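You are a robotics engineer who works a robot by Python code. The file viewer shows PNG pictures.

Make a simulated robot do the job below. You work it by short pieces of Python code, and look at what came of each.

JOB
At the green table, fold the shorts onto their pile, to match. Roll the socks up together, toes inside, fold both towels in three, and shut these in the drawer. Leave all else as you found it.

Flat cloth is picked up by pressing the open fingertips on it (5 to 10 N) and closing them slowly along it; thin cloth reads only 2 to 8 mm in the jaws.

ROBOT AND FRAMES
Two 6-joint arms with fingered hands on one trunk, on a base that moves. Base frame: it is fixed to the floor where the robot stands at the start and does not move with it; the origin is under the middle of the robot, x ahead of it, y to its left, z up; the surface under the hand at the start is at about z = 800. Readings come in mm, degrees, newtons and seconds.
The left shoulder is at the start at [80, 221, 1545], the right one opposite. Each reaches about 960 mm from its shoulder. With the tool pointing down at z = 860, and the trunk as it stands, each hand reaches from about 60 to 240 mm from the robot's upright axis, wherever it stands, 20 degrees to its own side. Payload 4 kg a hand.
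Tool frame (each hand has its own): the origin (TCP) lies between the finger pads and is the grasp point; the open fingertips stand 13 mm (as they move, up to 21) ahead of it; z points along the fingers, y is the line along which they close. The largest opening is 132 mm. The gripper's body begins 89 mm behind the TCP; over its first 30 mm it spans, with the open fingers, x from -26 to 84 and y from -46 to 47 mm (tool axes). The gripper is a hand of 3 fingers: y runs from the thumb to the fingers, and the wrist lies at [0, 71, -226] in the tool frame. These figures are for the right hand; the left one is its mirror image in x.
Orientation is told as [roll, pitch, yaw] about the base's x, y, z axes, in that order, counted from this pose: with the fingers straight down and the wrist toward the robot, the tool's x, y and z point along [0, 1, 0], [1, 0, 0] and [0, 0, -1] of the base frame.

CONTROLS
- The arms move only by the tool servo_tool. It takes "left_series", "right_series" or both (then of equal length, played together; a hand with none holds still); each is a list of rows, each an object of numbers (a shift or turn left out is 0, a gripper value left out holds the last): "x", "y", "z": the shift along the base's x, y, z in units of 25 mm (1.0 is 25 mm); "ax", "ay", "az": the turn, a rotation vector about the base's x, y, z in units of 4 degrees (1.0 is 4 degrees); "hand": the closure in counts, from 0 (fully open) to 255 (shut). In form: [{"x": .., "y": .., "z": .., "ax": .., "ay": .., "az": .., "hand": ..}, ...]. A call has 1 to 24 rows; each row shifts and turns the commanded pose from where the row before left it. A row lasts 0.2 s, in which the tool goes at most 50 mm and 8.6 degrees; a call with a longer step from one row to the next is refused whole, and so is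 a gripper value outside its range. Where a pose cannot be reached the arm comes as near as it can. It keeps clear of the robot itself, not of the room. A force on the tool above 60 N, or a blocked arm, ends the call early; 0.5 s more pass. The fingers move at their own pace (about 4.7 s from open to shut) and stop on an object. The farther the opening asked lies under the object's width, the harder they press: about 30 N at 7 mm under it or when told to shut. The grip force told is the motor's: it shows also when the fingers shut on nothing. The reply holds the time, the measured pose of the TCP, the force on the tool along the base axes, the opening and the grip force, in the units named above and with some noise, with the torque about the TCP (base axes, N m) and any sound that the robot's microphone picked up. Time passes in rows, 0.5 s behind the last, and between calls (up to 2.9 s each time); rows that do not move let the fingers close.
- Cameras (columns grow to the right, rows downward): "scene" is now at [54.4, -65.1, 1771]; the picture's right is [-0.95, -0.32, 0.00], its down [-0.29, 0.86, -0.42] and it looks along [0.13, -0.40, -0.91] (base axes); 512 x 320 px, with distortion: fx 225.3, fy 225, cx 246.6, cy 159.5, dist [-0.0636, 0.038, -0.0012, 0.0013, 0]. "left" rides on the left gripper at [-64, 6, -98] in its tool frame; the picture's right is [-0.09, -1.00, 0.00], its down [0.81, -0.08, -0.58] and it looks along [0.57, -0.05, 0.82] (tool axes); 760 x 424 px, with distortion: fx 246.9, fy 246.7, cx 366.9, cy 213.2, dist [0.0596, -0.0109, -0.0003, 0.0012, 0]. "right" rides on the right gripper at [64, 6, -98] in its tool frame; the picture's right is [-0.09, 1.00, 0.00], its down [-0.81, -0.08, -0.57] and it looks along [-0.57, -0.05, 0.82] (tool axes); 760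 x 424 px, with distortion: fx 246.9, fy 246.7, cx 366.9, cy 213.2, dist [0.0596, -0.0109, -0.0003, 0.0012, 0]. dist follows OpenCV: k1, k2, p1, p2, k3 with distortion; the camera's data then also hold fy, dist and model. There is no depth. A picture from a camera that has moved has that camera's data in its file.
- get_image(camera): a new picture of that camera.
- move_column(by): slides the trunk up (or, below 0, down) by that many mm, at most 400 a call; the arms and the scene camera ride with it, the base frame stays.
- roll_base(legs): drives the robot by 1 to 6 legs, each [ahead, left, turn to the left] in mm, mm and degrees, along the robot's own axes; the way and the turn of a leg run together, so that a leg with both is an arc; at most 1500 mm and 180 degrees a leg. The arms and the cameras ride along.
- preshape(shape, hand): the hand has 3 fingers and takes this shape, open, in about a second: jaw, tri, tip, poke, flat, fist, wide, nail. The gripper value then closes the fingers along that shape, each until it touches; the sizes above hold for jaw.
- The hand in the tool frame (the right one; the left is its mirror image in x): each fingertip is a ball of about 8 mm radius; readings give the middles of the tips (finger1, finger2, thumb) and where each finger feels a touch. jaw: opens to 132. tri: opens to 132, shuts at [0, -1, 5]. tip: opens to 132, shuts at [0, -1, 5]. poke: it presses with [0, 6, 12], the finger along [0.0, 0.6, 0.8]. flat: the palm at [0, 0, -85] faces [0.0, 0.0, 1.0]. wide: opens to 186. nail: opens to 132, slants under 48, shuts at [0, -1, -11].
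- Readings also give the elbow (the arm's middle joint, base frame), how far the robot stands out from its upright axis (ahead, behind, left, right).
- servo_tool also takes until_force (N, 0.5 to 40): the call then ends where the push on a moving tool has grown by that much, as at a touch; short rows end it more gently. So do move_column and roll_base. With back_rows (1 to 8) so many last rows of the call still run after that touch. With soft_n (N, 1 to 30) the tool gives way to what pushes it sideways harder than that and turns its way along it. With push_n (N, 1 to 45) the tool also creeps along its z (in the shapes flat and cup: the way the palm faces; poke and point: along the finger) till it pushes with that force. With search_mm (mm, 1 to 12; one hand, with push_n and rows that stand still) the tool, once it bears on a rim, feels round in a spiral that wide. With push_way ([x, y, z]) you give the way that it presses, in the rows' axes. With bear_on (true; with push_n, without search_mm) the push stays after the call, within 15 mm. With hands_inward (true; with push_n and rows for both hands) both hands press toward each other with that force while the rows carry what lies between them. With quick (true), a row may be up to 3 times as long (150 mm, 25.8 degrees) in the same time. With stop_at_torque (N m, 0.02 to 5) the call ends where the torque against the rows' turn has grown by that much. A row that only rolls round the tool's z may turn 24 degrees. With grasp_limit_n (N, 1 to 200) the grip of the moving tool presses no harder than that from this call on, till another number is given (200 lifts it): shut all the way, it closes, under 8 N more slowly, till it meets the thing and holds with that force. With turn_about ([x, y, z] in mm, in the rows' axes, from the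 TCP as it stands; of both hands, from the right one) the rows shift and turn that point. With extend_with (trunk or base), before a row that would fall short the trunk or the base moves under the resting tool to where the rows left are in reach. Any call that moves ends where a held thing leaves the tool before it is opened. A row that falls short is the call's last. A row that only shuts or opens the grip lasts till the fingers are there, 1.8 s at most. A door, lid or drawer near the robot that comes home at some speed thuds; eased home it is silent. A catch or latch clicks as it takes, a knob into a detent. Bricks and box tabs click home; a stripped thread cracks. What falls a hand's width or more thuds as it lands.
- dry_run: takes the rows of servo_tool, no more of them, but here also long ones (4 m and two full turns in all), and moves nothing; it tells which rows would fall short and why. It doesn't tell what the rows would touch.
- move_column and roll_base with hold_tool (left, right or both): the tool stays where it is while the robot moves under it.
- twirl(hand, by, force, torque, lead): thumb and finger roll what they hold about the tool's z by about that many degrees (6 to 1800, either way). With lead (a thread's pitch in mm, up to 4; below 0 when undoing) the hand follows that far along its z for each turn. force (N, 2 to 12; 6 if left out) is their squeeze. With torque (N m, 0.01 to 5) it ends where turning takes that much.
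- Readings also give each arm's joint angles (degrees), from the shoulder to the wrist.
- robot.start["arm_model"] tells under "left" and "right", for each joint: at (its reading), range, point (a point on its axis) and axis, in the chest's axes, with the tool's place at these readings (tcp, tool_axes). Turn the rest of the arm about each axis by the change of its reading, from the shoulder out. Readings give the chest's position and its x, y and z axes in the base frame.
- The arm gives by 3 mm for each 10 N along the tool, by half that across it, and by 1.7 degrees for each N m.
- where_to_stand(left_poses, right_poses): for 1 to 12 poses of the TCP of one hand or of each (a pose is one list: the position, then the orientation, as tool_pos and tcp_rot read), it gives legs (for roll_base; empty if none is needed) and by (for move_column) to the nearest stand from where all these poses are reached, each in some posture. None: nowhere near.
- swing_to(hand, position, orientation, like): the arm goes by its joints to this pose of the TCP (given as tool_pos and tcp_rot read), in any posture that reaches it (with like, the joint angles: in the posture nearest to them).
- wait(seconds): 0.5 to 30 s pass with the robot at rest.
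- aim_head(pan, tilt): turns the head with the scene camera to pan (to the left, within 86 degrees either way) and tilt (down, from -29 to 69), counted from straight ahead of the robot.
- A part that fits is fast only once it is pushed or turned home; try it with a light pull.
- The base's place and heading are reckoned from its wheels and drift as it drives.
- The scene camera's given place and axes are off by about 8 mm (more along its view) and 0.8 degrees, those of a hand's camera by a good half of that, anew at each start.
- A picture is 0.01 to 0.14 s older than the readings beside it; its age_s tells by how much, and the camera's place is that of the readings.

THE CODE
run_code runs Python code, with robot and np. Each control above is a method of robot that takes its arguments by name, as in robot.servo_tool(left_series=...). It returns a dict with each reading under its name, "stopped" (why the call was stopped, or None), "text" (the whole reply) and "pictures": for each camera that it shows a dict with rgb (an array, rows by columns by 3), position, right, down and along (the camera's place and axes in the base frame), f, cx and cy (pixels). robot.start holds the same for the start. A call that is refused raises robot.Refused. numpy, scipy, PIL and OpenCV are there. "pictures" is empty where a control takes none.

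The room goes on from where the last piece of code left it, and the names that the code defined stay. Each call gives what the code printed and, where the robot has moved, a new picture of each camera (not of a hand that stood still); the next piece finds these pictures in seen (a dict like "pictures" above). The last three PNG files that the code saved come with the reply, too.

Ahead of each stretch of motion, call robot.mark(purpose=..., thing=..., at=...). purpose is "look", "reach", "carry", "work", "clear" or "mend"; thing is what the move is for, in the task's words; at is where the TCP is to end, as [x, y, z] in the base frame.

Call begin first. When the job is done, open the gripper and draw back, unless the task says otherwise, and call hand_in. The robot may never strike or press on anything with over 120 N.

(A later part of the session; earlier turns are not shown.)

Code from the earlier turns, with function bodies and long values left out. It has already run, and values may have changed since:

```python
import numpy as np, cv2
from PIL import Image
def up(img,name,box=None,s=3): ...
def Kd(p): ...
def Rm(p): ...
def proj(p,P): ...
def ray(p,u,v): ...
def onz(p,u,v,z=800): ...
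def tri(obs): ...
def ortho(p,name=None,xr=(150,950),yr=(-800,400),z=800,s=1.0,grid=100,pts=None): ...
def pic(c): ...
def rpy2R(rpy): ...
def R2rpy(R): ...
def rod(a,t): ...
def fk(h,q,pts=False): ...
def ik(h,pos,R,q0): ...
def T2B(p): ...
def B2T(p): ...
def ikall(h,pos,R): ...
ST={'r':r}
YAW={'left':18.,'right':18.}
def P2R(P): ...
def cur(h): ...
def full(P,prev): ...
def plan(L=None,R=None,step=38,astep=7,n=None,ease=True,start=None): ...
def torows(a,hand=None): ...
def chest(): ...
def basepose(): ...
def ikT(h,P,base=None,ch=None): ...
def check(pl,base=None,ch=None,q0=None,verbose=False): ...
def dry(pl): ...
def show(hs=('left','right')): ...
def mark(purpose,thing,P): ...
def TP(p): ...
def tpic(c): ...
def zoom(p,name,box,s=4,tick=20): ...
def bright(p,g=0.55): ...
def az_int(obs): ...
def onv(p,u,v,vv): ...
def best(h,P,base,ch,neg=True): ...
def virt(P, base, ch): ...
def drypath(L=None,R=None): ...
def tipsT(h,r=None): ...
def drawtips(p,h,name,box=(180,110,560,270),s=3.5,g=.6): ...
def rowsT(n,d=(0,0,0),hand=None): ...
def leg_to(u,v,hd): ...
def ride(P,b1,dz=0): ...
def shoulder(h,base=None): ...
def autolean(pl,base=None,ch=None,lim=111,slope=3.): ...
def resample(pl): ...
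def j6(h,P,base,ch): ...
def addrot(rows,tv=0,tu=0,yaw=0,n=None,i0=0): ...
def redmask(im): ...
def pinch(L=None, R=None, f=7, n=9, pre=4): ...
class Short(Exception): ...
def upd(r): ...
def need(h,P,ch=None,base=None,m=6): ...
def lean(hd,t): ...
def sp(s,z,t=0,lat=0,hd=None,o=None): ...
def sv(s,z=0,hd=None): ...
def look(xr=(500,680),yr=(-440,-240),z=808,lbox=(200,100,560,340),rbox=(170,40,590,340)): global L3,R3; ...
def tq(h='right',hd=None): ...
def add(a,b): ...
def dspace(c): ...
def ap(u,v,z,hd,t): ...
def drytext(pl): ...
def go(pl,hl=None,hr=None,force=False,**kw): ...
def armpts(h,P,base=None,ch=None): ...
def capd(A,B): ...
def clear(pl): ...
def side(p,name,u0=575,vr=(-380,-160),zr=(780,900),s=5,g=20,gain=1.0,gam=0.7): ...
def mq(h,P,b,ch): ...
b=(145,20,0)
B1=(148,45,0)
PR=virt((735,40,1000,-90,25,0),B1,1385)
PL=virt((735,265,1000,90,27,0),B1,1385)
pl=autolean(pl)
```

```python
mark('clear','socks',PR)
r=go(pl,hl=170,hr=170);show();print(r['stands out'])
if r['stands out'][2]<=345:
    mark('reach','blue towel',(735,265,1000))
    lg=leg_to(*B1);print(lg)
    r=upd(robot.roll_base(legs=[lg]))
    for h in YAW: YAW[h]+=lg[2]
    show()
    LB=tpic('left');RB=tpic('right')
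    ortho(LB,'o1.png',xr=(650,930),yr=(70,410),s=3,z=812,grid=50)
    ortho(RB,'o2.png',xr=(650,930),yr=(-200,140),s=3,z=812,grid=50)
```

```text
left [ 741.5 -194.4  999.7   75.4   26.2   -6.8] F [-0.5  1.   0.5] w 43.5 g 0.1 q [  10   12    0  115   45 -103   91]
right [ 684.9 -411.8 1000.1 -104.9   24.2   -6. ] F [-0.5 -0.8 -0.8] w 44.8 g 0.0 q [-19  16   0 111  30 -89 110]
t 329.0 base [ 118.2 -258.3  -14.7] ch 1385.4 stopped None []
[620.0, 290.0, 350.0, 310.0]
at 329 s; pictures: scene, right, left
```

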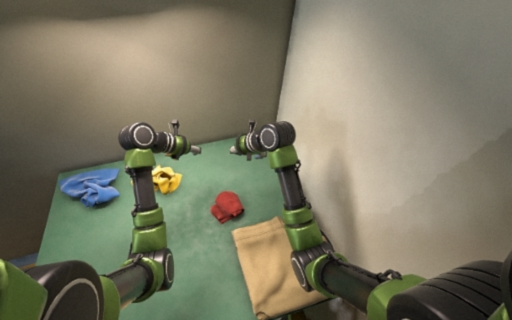

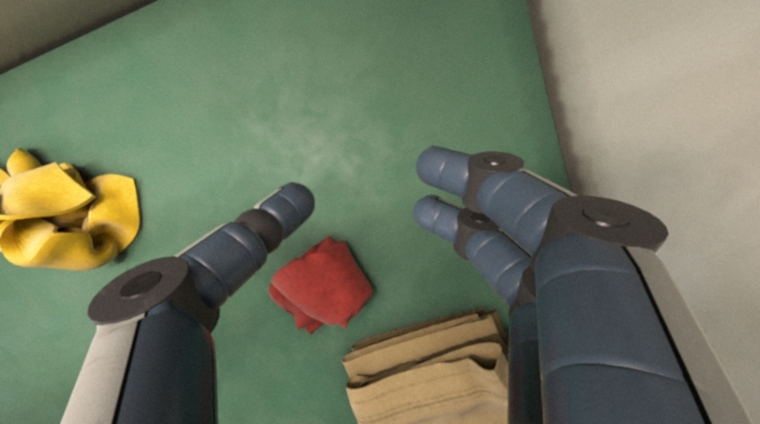

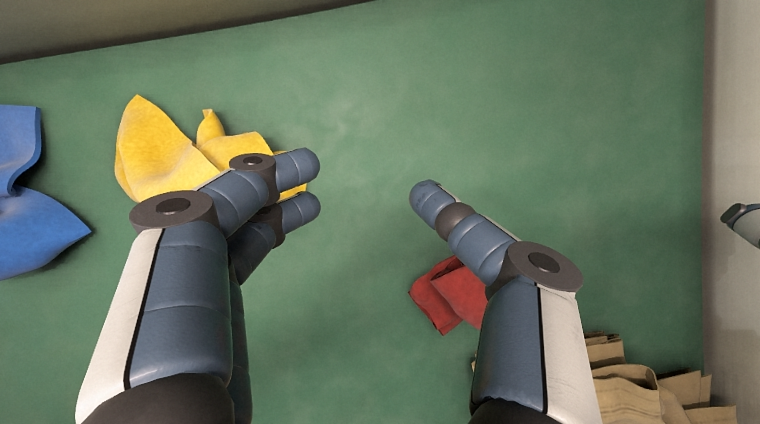

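```python
LY0=tpic('left');RY0=tpic('right')
print(B2T(ST['r']['left_elbow']),ride(np.r_[B2T(ST['r']['left_elbow']),0,0,0],(148,25,0)).round())
B1=(148,25,0)
mark('reach','blue towel',(735,245,1000))
lg=leg_to(*B1);print(lg)
r=upd(robot.roll_base(legs=[lg]))
for h in YAW: YAW[h]+=lg[2]
show()
LB=tpic('left');RB=tpic('right')
ortho(LB,'o1.png',xr=(650,930),yr=(70,410),s=3,z=812,grid=50)
ortho(RB,'o2.png',xr=(650,930),yr=(-180,300),s=2.4,z=812,grid=50)
```

```text
[ 362.35230249  -74.22135057 1026.        ] [ 337.  265. 1026.   15.    0.    0.]
[-6.7, 285.5, 14.7]
left [7.3100e+02 2.4550e+02 1.0005e+03 9.0400e+01 2.7000e+01 4.0000e-01] F [-1.1  0.3  0. ] w 43.5 g 0.1 q [  10   12    0  115   45 -103   91]
right [ 7.331e+02  2.090e+01  9.998e+02 -8.990e+01  2.480e+01  5.000e-01] F [-0.8 -0.5 -0.8] w 44.8 g 0.0 q [-19  16   0 111  30 -89 110]
t 331.2 base [142.1  26.6   0.4] ch 1385.4 stopped None []
at 331 s; pictures: scene, right, left, o1.png, o2.png
```

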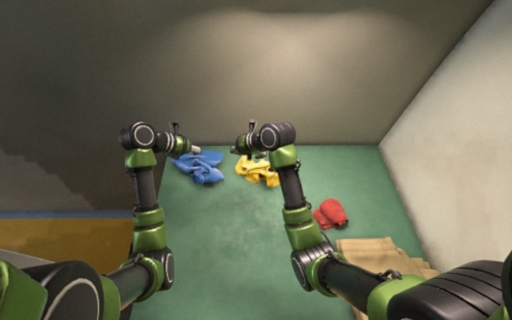

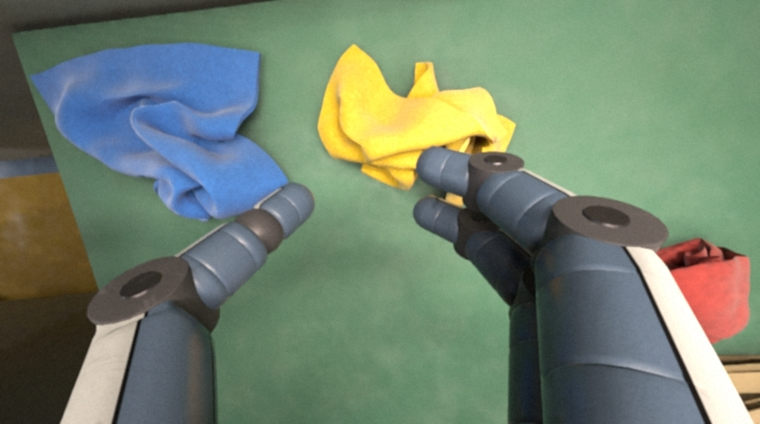

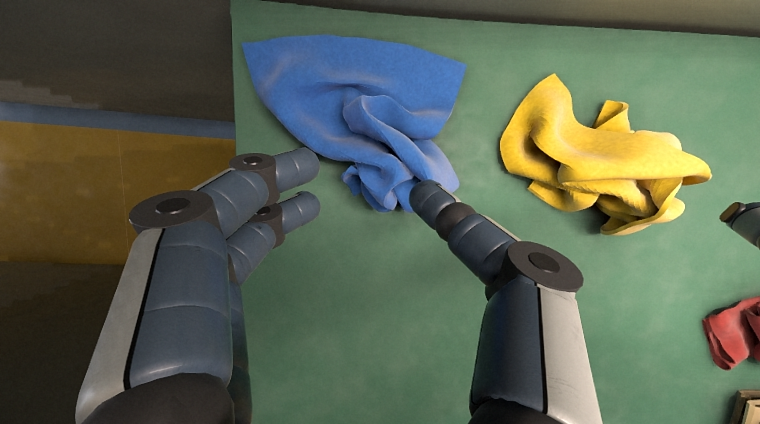

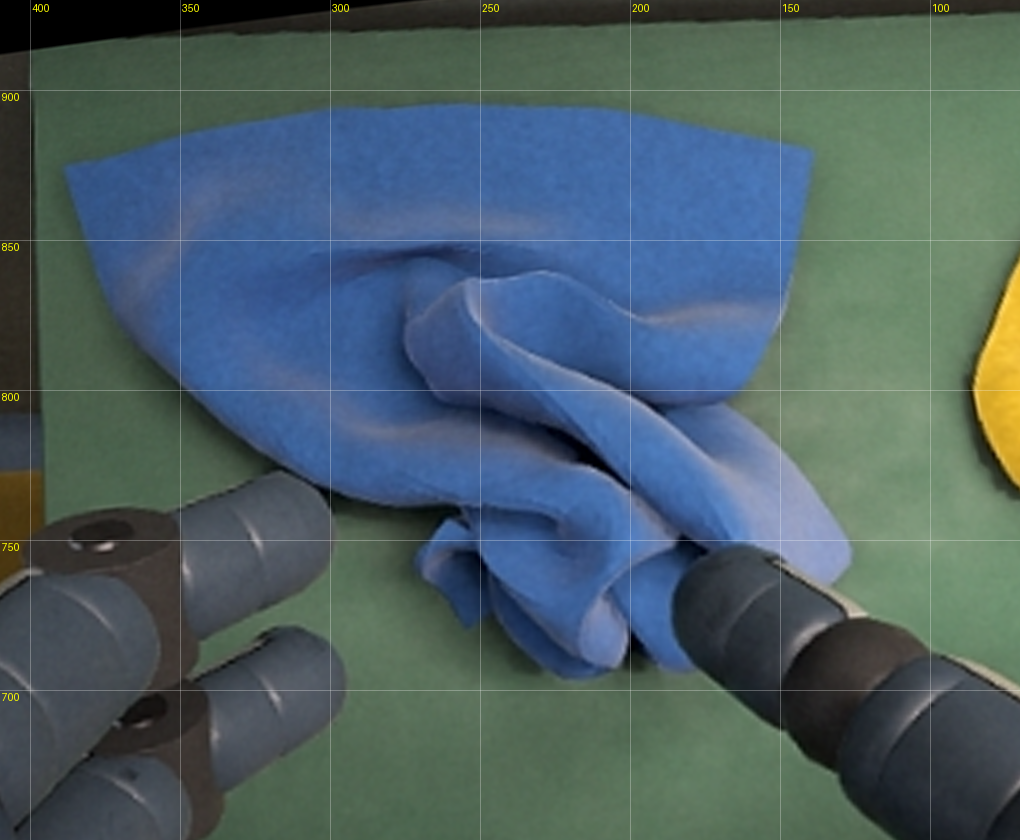

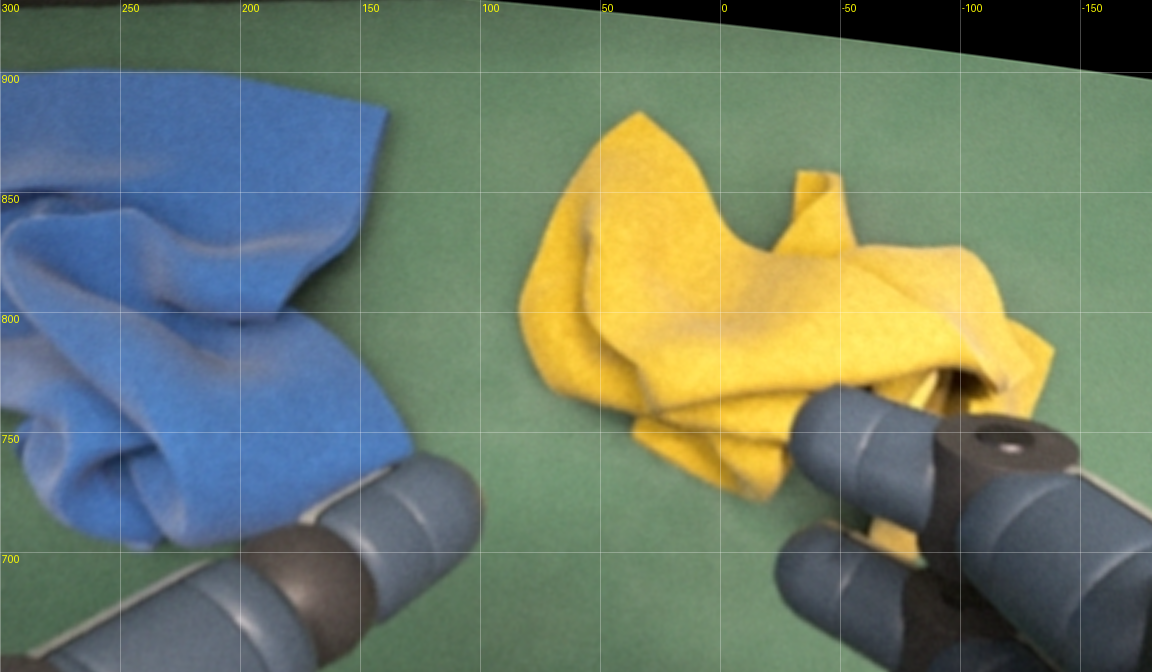

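```python
zoom(LB,'a.png',(310,80,480,230),6)
zoom(RB,'b.png',(110,80,310,240),5)
zoom(LB,'c.png',(490,60,730,250),4.5)
```

```text
at 331 s; pictures: a.png, b.png, c.png
```

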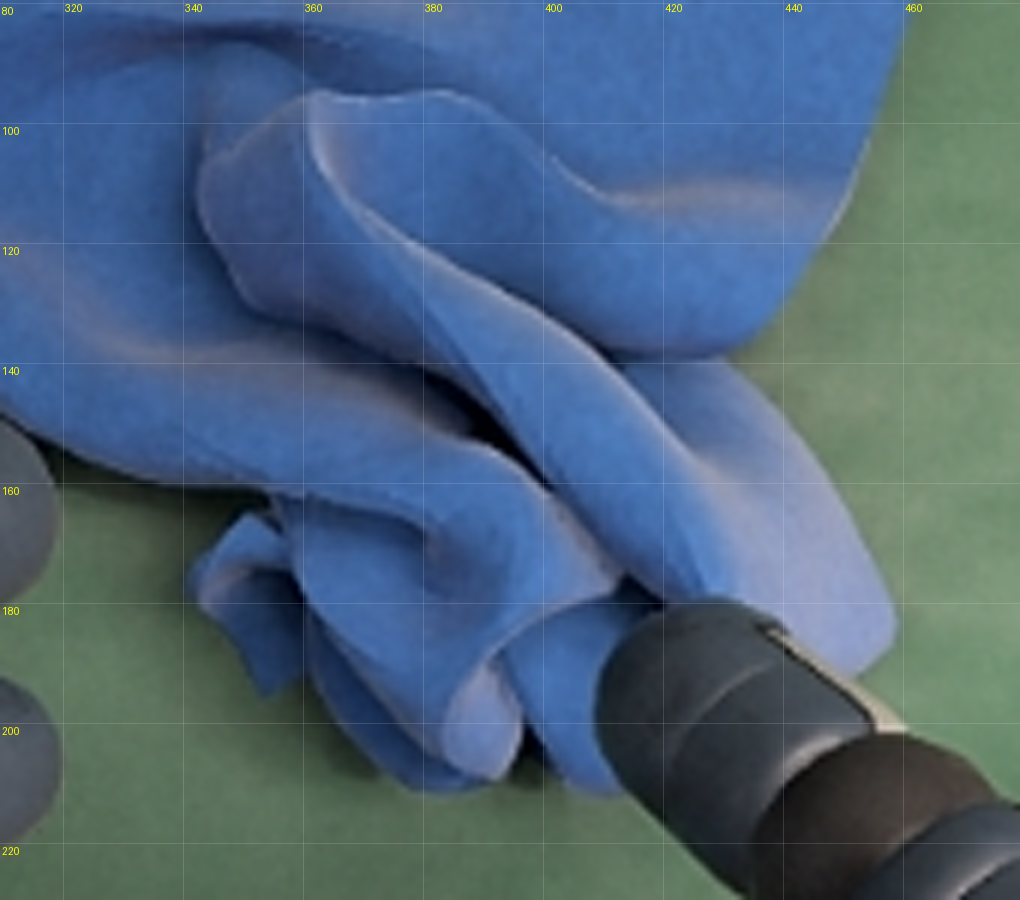

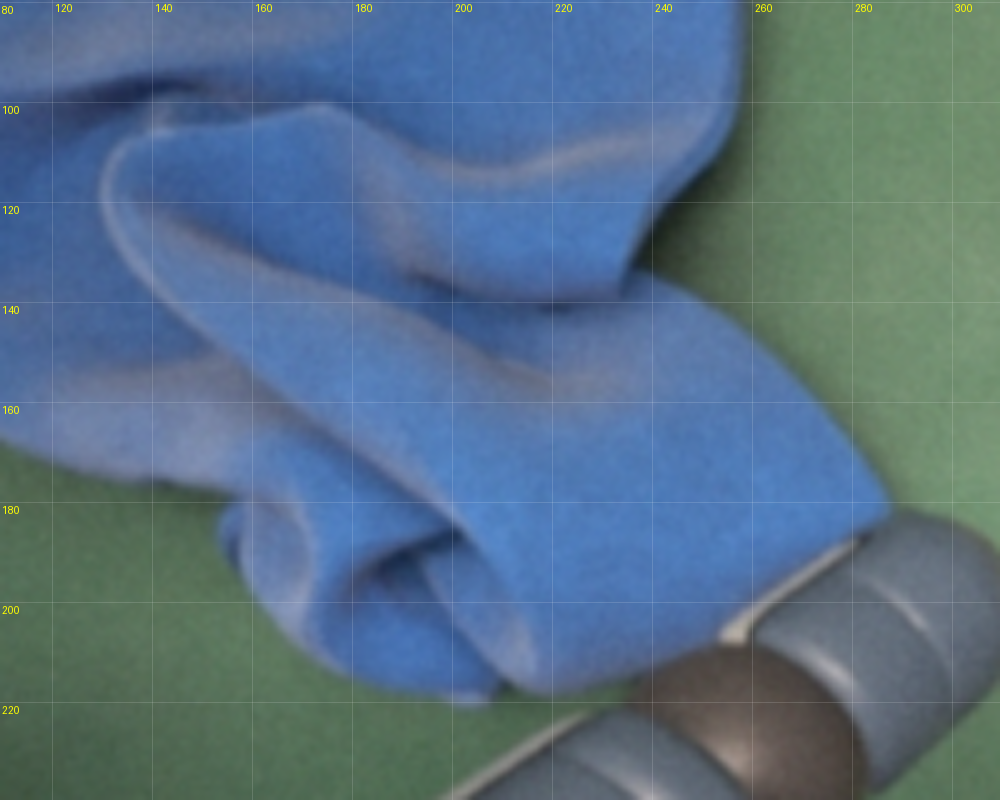

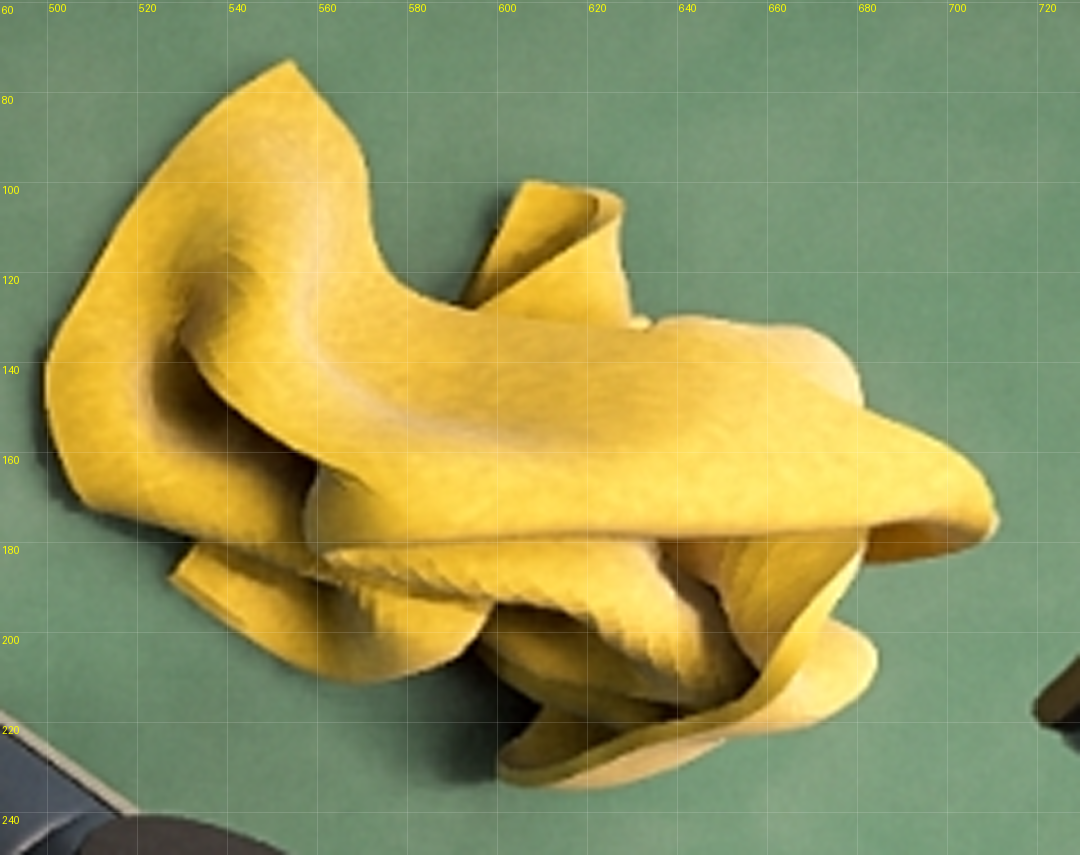

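```python
zoom(LB,'a.png',(225,0,325,130),7);zoom(LB,'b.png',(410,10,510,150),7);zoom(RB,'c.png',(0,0,290,150),4)
```

```text
at 331 s; pictures: a.png, b.png, c.png
```

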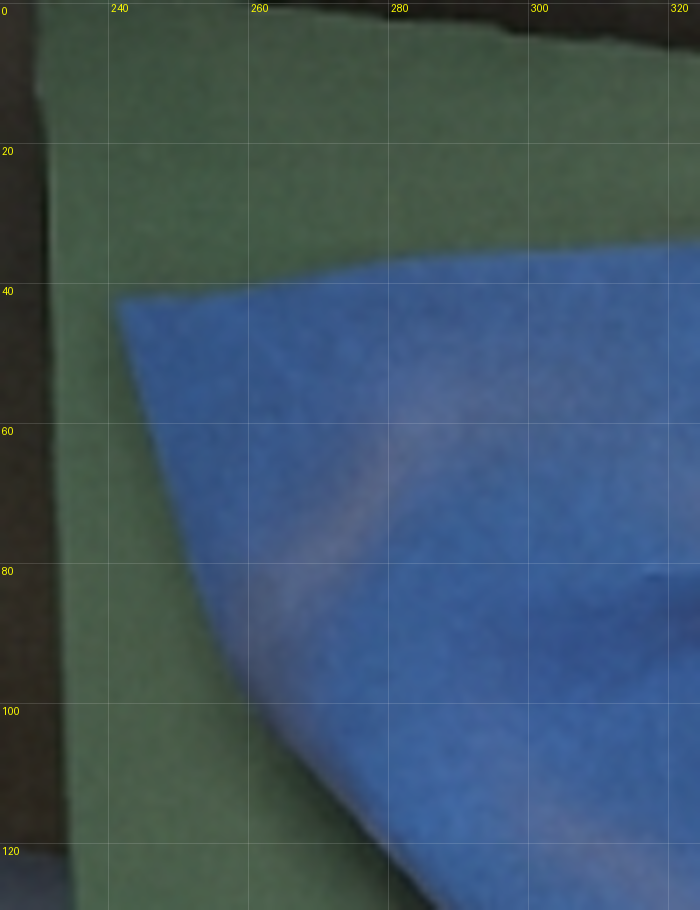

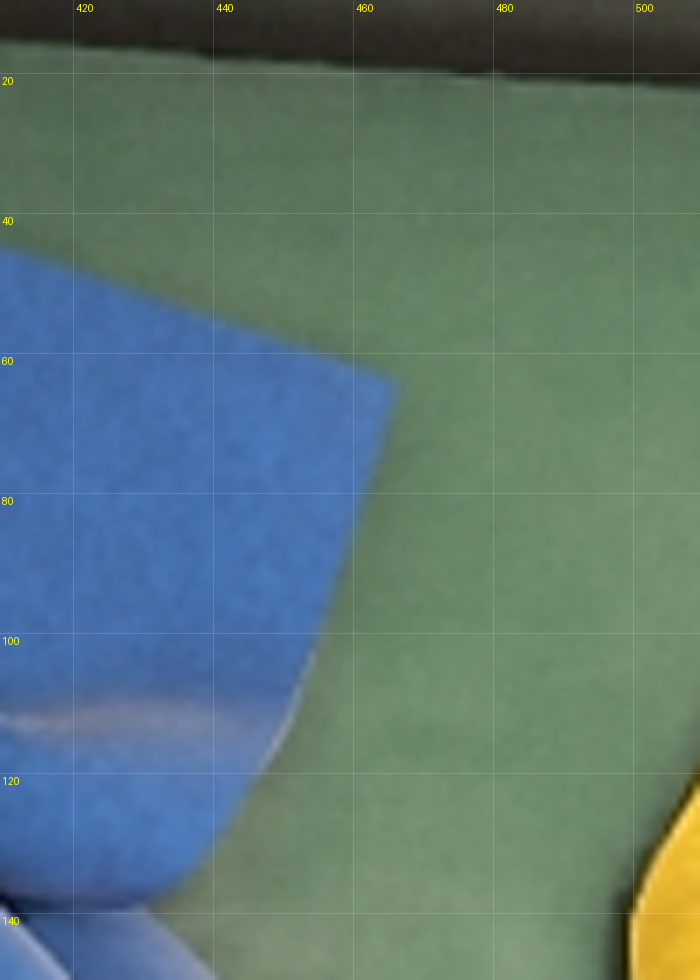

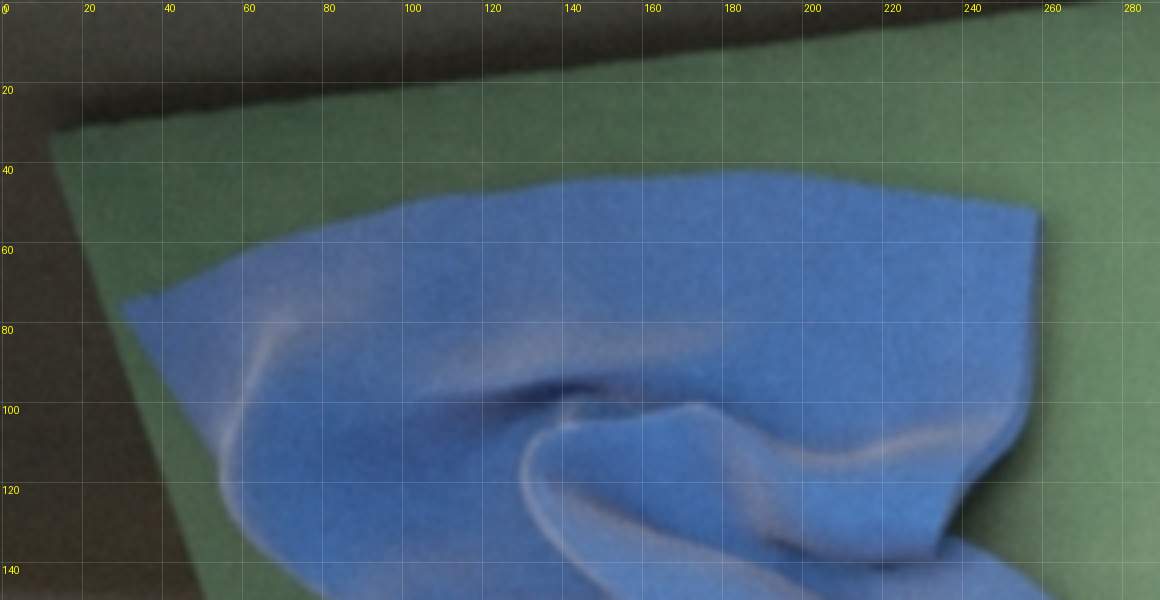

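```python
print('A',tri([(LB,466.3,63.8),(RB,259.5,52.5)]));print('B',tri([(LB,241,42.3),(RB,29.5,75.5)]));print('tc',tri([(LB,229.5,-1.5),(RB,11.5,32.8)]))
print('C',tri([(LB,459,185),(RB,287.5,181)]))
for px in [(300,5),(460,19.3)]: print('back',onz(LB,*px,800))
for ch in (1250,1290,1330):
    print(ch,best('right',(836,172,820,-100,6,0),None,ch),best('left',(838,346,820,108,6,0),None,ch), best('right',(800,150,900,-96,14,0),None,ch),best('left',(800,330,900,100,14,0),None,ch))
```

```text
A (array([882.87221491, 138.2257387 , 810.66173829]), [array([ 0.5, -1.9]), array([0.6, 2. ])])
B (array([871.5992713 , 383.29088959, 825.19277626]), [array([-0.5, -2.9]), array([1.9, 2.5])])
tc (array([916.42694043, 398.99985258, 816.01823862]), [array([-1. , -5.2]), array([3.5, 4.4])])
C (array([743.63540602, 126.9760489 , 814.77837143]), [array([-0.1,  0.8]), array([-0.2, -0.8])])
back [924.7983431  330.61868777 800.        ]
back [930.24274693 149.62648507 800.        ]
1250 (44, array([-27,  48,   0,  51,  30, -70, 122])) (17, array([ 16,  37,   0,  71,  42, -98,  99])) (30, array([-28,  39,   0,  81,  26, -84, 125])) (5, array([  16,   32,    0,   93,   47, -109,  101]))
1290 (42, array([-27,  48,   0,  44,  32, -64, 119])) (21, array([ 16,  36,   0,  66,  42, -93,  95])) (35, array([-28,  37,   0,  78,  27, -80, 123])) (9, array([  16,   29,    0,   90,   46, -105,   96]))
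1330 (32, array([-27,  50,   0,  34,  34, -57, 113])) (26, array([ 16,  36,   0,  60,  42, -89,  91])) (40, array([-28,  35,   0,  74,  27, -75, 120])) (13, array([  16,   27,    0,   86,   45, -101,   92]))
at 331 s; pictures: none, as the robot has not moved
```

```python
mark('reach','blue towel: far corners',(837,177,820))
r=upd(robot.move_column(by=-65))
pl=plan(L=[(800,310,905,102,14,0),(834,342,858,108,8,0)],R=[(800,125,905,-96,14,0),(834,177,858,-100,8,0)],step=30);check(pl);clear(pl)
r=go(pl,hl=193,hr=193);show()
L3=tpic('left');R3=tpic('right')
ortho(L3,'o1.png',xr=(760,920),yr=(260,420),s=5,z=812,grid=25,pts=tipsT('left'))
ortho(R3,'o2.png',xr=(760,920),yr=(100,260),s=5,z=812,grid=25,pts=tipsT('right'))
```

```text
left margins [12, 11, 11, 12, 12, 13, 15, 17, 19, 21] end q [ 16.  34.   0.  71.  42. -94.  96.]
right margins [25, 26, 27, 29, 32, 34, 38, 42, 47, 47] end q [-28.  46.   0.  50.  30. -65. 120.]
clearance [121, 113, 97, 75, 66]
left [ 8.337e+02  3.419e+02  8.579e+02  1.082e+02  8.200e+00 -2.000e-01] F [0.  0.5 0.1] w 32.3 g 0.0 q [ 16  33   0  72  42 -94  96]
right [ 8.333e+02  1.777e+02  8.571e+02 -1.001e+02  8.000e+00 -1.000e-01] F [0.2 0.2 0.4] w 31.7 g 0.1 q [-28  45   0  51  30 -66 120]
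t 335.6 base [142.1  26.8   0.4] ch 1320.0 stopped None []
at 336 s; pictures: scene, right, left, o1.png, o2.png
```

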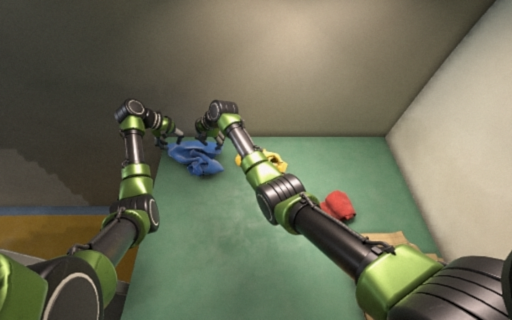

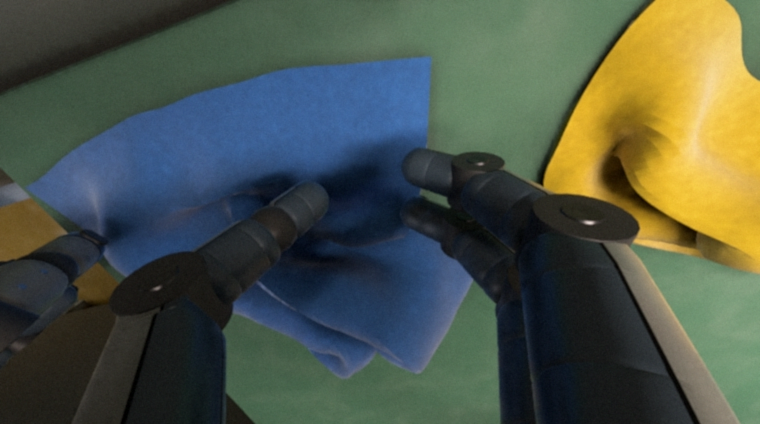

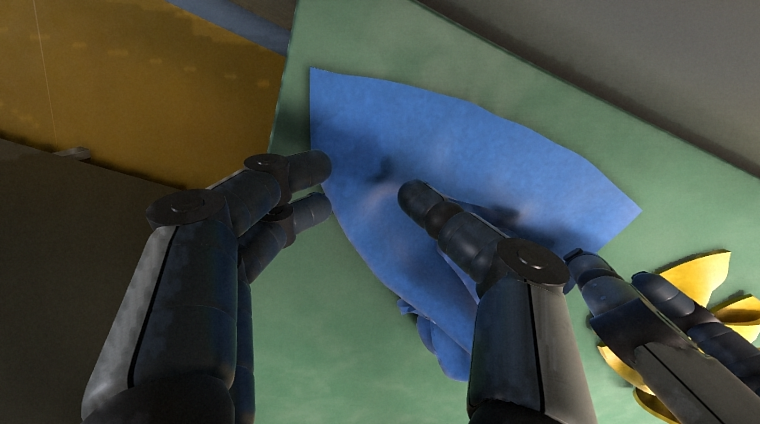

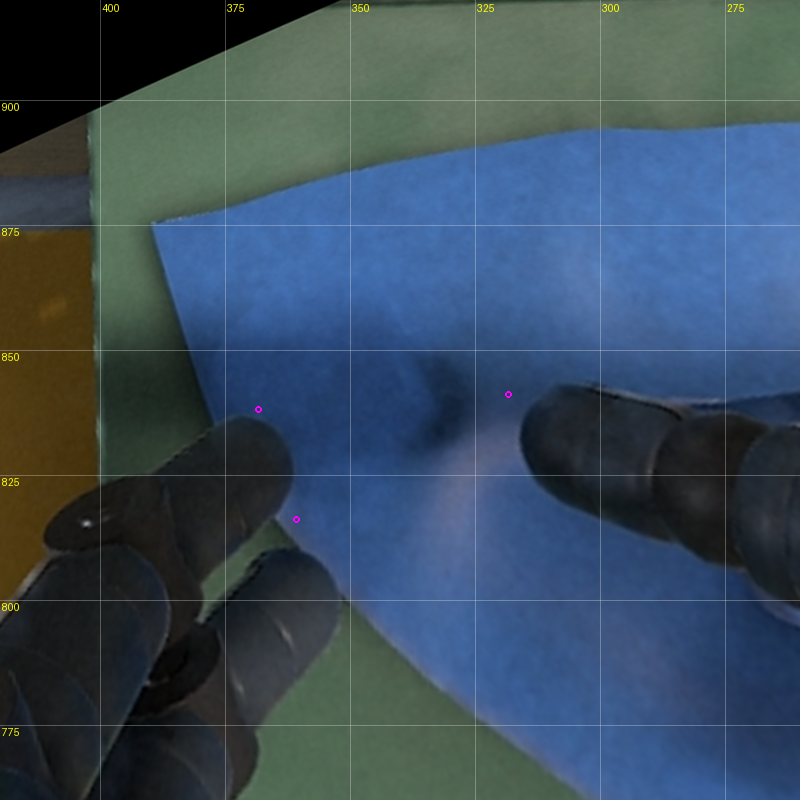

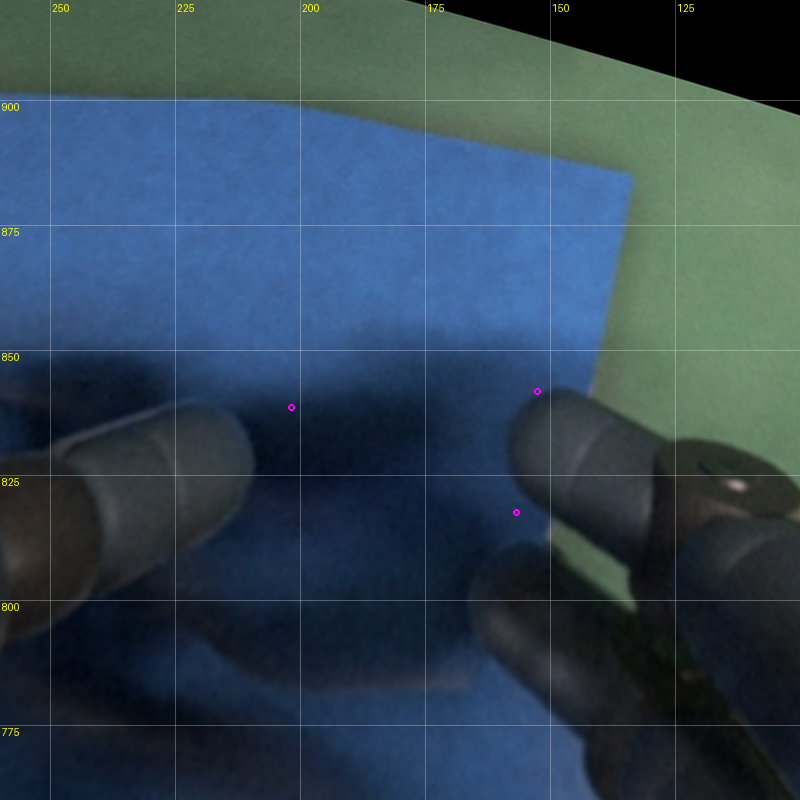

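```python
r=go(plan(L=[(841,345,823,108,6,0)],R=[(841,174,823,-100,6,0)],step=14));show()
r=pinch(L=(193,(0,0,0)),R=(193,(0,0,0)),f=8,n=8,pre=4);show()
mark('carry','blue towel',(780,260,1040))
cl,cr=cur('left'),cur('right')
r=go(plan(L=[(cl[0]-6,cl[1],835,108,7,0),(815,338,875,102,10,0)],R=[(cr[0]-6,cr[1],835,-100,7,0),(815,174,875,-96,10,0)],step=18));show()
```

```text
left [8.408e+02 3.448e+02 8.232e+02 1.078e+02 5.900e+00 2.000e-01] F [ 0.7  0.4 -0.9] w 32.3 g 0.1 q [ 16  36   0  62  41 -90  93]
right [ 8.409e+02  1.735e+02  8.223e+02 -1.002e+02  6.000e+00  1.000e-01] F [-0.6  0.2  0. ] w 31.7 g 0.1 q [-27  49   0  38  33 -60 115]
t 337.8 base [142.1  26.8   0.4] ch 1320.0 stopped None []
  >> left_mean force: [0.08, 0.52, 6.3]
  >> right_mean force: [-0.56, 0.26, 6.17]
left [8.428e+02 3.452e+02 8.143e+02 1.077e+02 6.000e+00 2.000e-01] F [-0.   0.4  7.3] w 13.8 g 30.0 q [ 16  36   0  60  41 -89  91]
right [ 8.432e+02  1.747e+02  8.136e+02 -1.001e+02  6.200e+00  3.000e-01] F [-1.   0.6  7.8] w 7.0 g 29.9 q [-27  51   0  32  35 -57 112]
t 342.9 base [142.1  26.8   0.4] ch 1320.1 stopped None []
left [814.7 338.3 870.4 102.2   9.9  -0. ] F [ 0.   0.5 -0.8] w 12.5 g 29.6 q [  16   31    0   79   43 -100   93]
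right [ 8.138e+02  1.729e+02  8.702e+02 -9.580e+01  9.900e+00 -3.000e-01] F [-0.2 -0.1 -0.9] w 3.8 g 29.9 q [-28  41   0  61  29 -72 119]
t 344.8 base [142.1  26.8   0.4] ch 1320.0 stopped None []
at 345 s; pictures: scene, right, left
```

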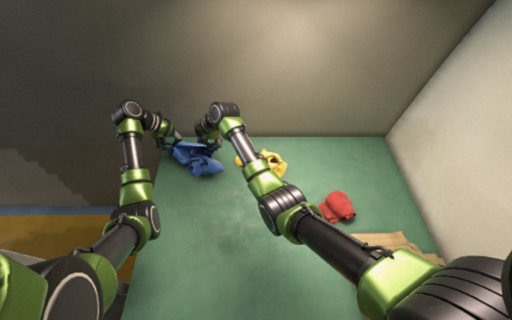

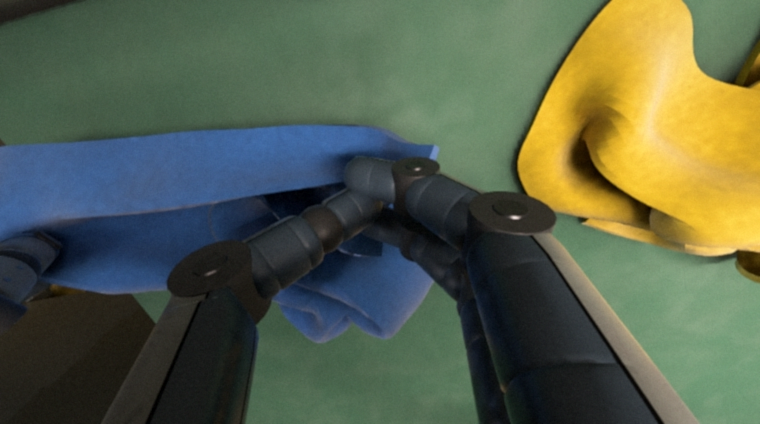

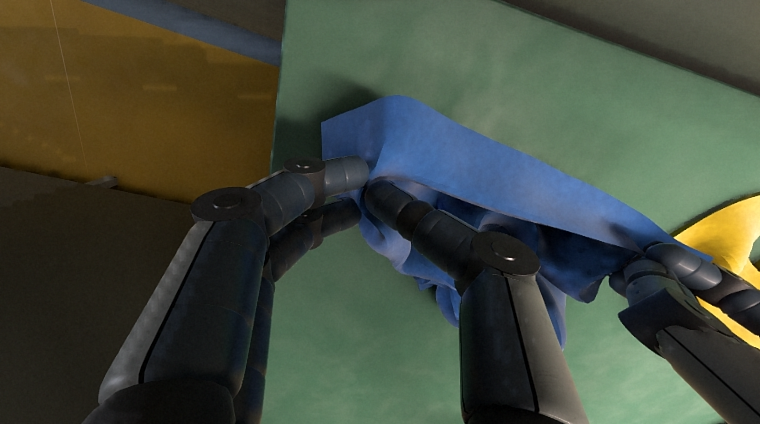

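```python
r=upd(robot.move_column(by=200));show()
S=tpic('scene');L3=tpic('left');R3=tpic('right')
side(S,'a.png',u0=800,vr=(60,460),zr=(790,1130),s=2.5,g=50,gam=0.6)
Image.fromarray(np.vstack([bright(L3)['rgb'] if isinstance(bright(L3),dict) else bright(L3), bright(R3)['rgb'] if isinstance(bright(R3),dict) else bright(R3)])).save('b.png')
```

```text
>> stopped: the held thing left the tool; the commanded pose is now the measured one
left [814.6 338.2 892.6 102.2   9.8  -0. ] F [ 0.2  0.2 -0.1] w 12.5 g 29.6 q [  16   30    0   78   43 -100   93]
right [ 8.144e+02  1.731e+02  8.929e+02 -9.580e+01  9.800e+00 -3.000e-01] F [-0.5 -0.5  0.4] w 0.6 g 29.8 q [-28  41   0  61  29 -71 119]
t 346.3 base [142.1  26.8   0.4] ch 1343.5 stopped the held thing left the tool; the commanded pose is now the measured one []
at 347 s; pictures: scene, right, left, a.png, b.png
```

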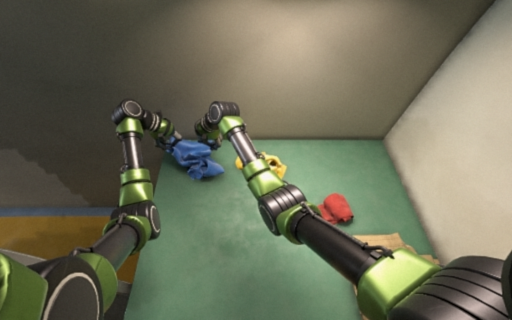

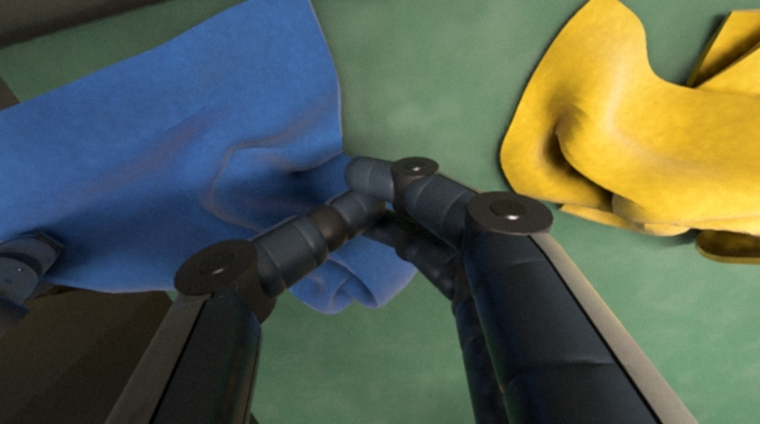

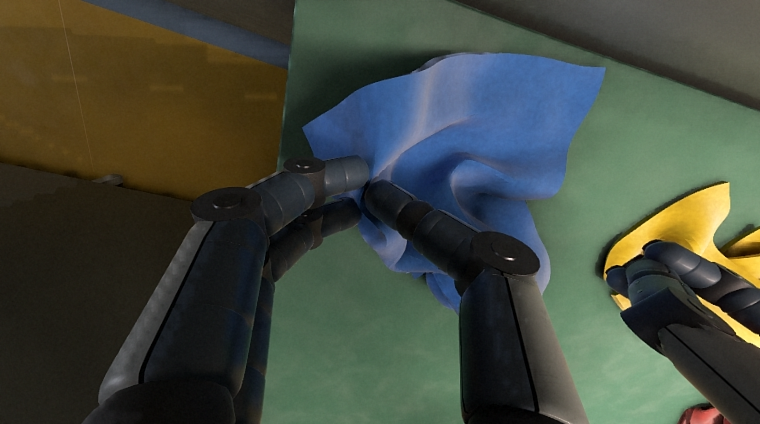

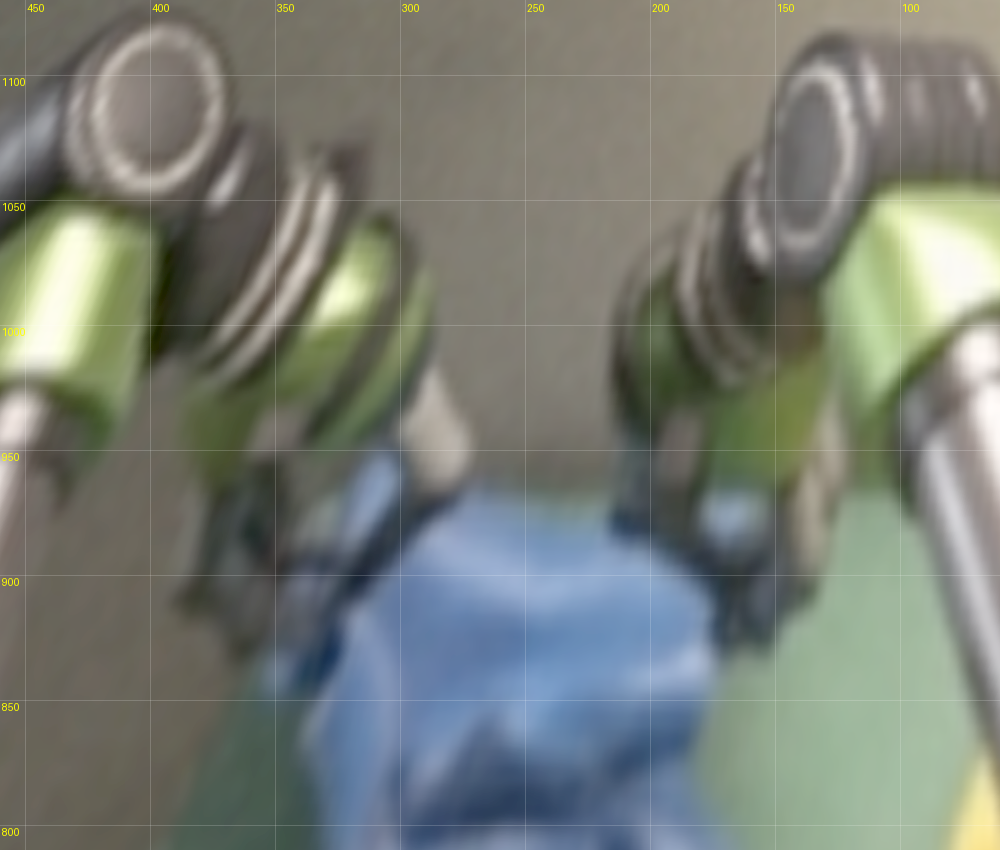

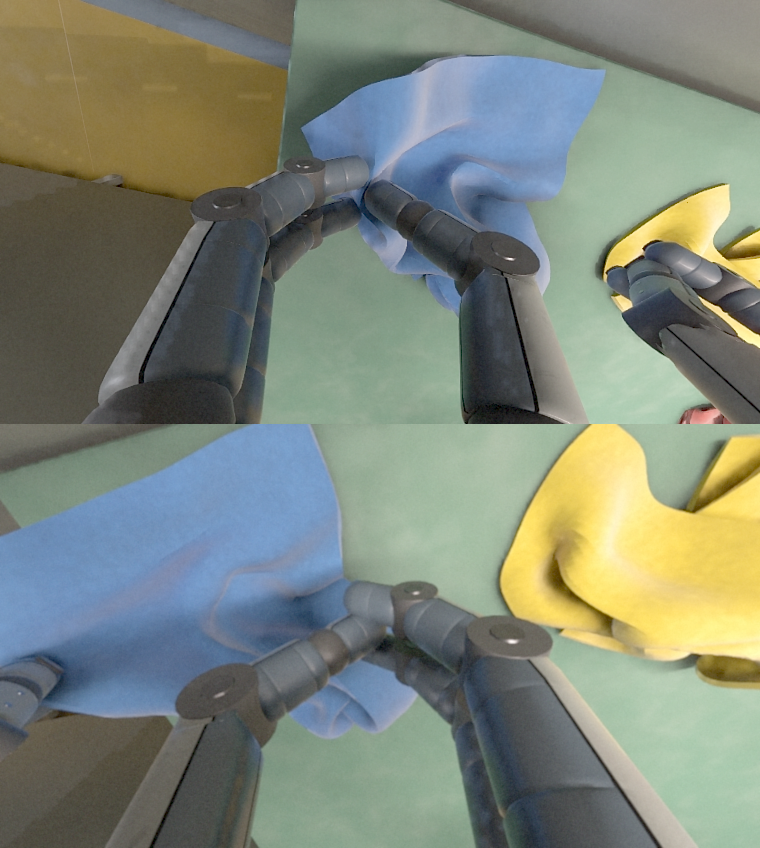

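```python
ortho(L3,'o1.png',xr=(680,940),yr=(80,420),s=3,z=810,grid=50)
ortho(R3,'o2.png',xr=(680,940),yr=(80,420),s=3,z=810,grid=50)
ortho(S,'o3.png',xr=(680,940),yr=(80,420),s=3,z=810,grid=50)
print(onz(L3,605,68,806))
```

```text
[920.96743167 197.42995294 806.        ]
at 347 s; pictures: o1.png, o2.png, o3.png
```

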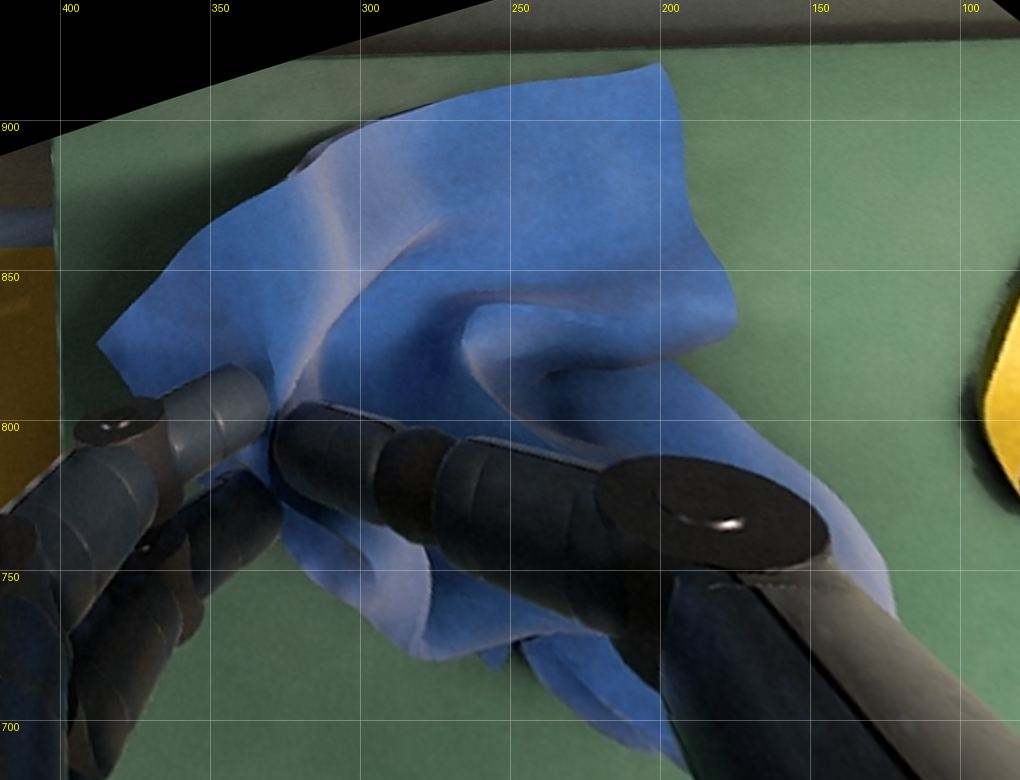

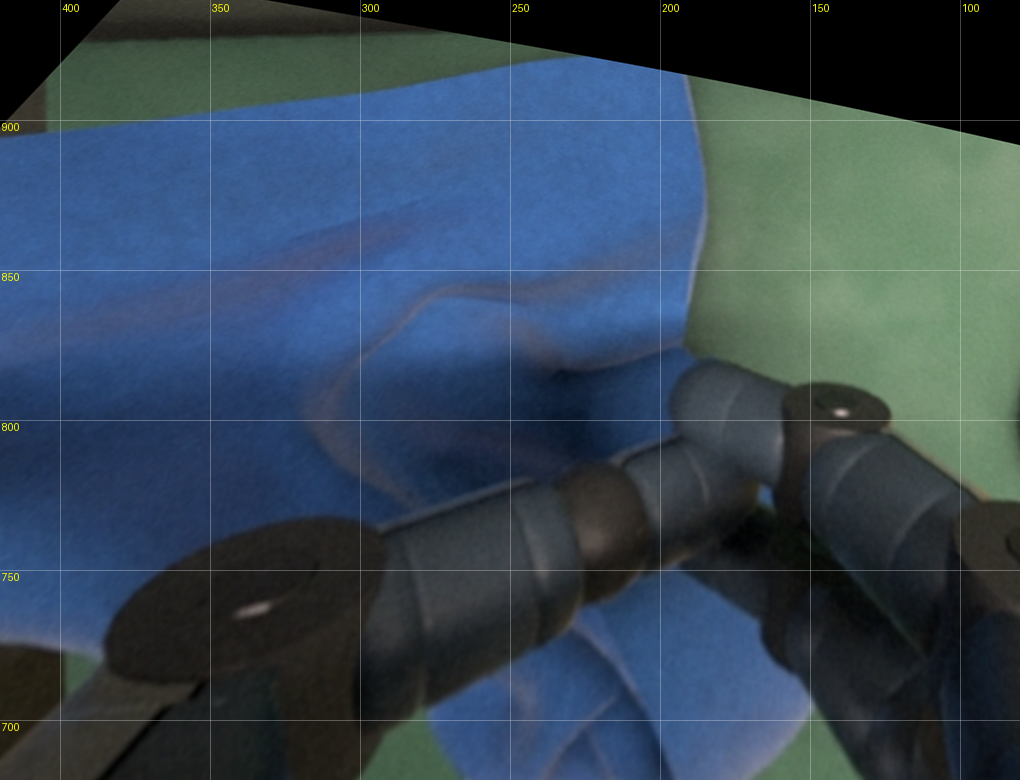

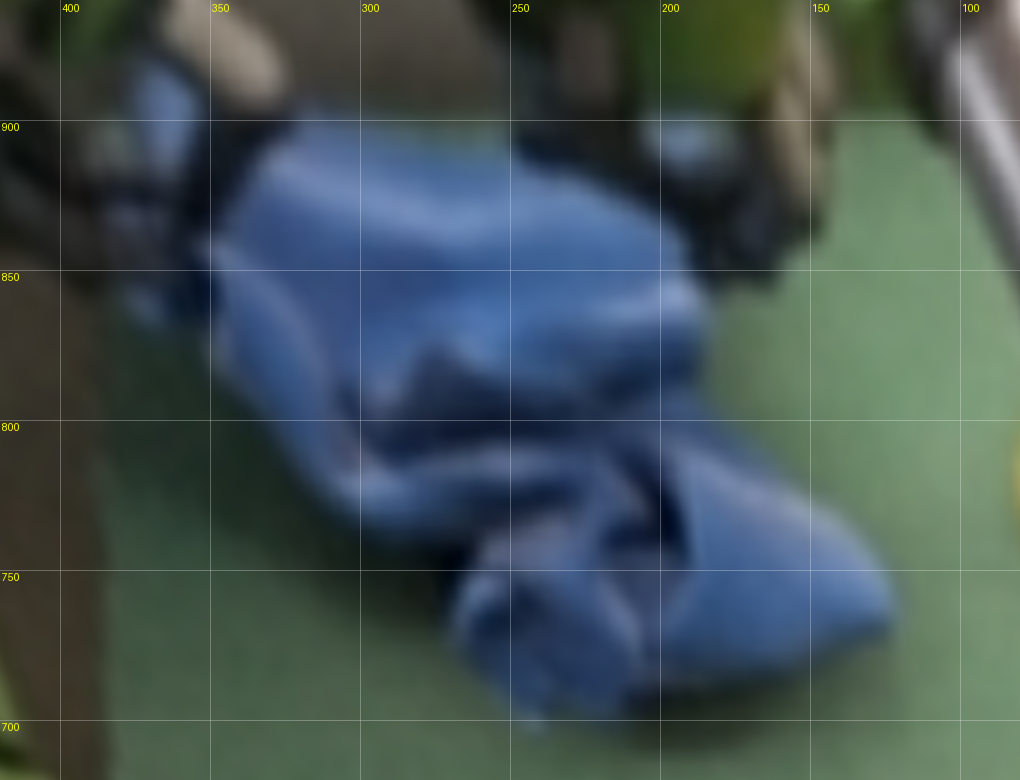

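```python
mark('mend','blue towel: near right corner',(742,168,820))
pl=plan(R=[(775,160,895,-80,8,0),(742,164,880,-64,6,0)],step=22);check(pl);clear(pl)
r=go(pl,hr=168);show(('right',))
R3=tpic('right');L3=tpic('left')
ortho(R3,'o2.png',xr=(670,840),yr=(90,290),s=5,z=815,grid=25,pts=tipsT('right'))
S=tpic('scene')
```

```text
right margins [43, 41, 36, 32, 28, 24, 22, 20] end q [-29.  37.   0.  66.  37. -94.  97.]
clearance [68, 73, 80, 75]
right [742.1 163.6 881.  -64.    6.    0. ] F [ 0.2 -0.6  0.2] w 45.1 g 0.1 q [-29  37   0  67  37 -95  98]
t 349.6 base [142.1  26.8   0.4] ch 1340.8 stopped None []
at 350 s; pictures: scene, right, o2.png
```

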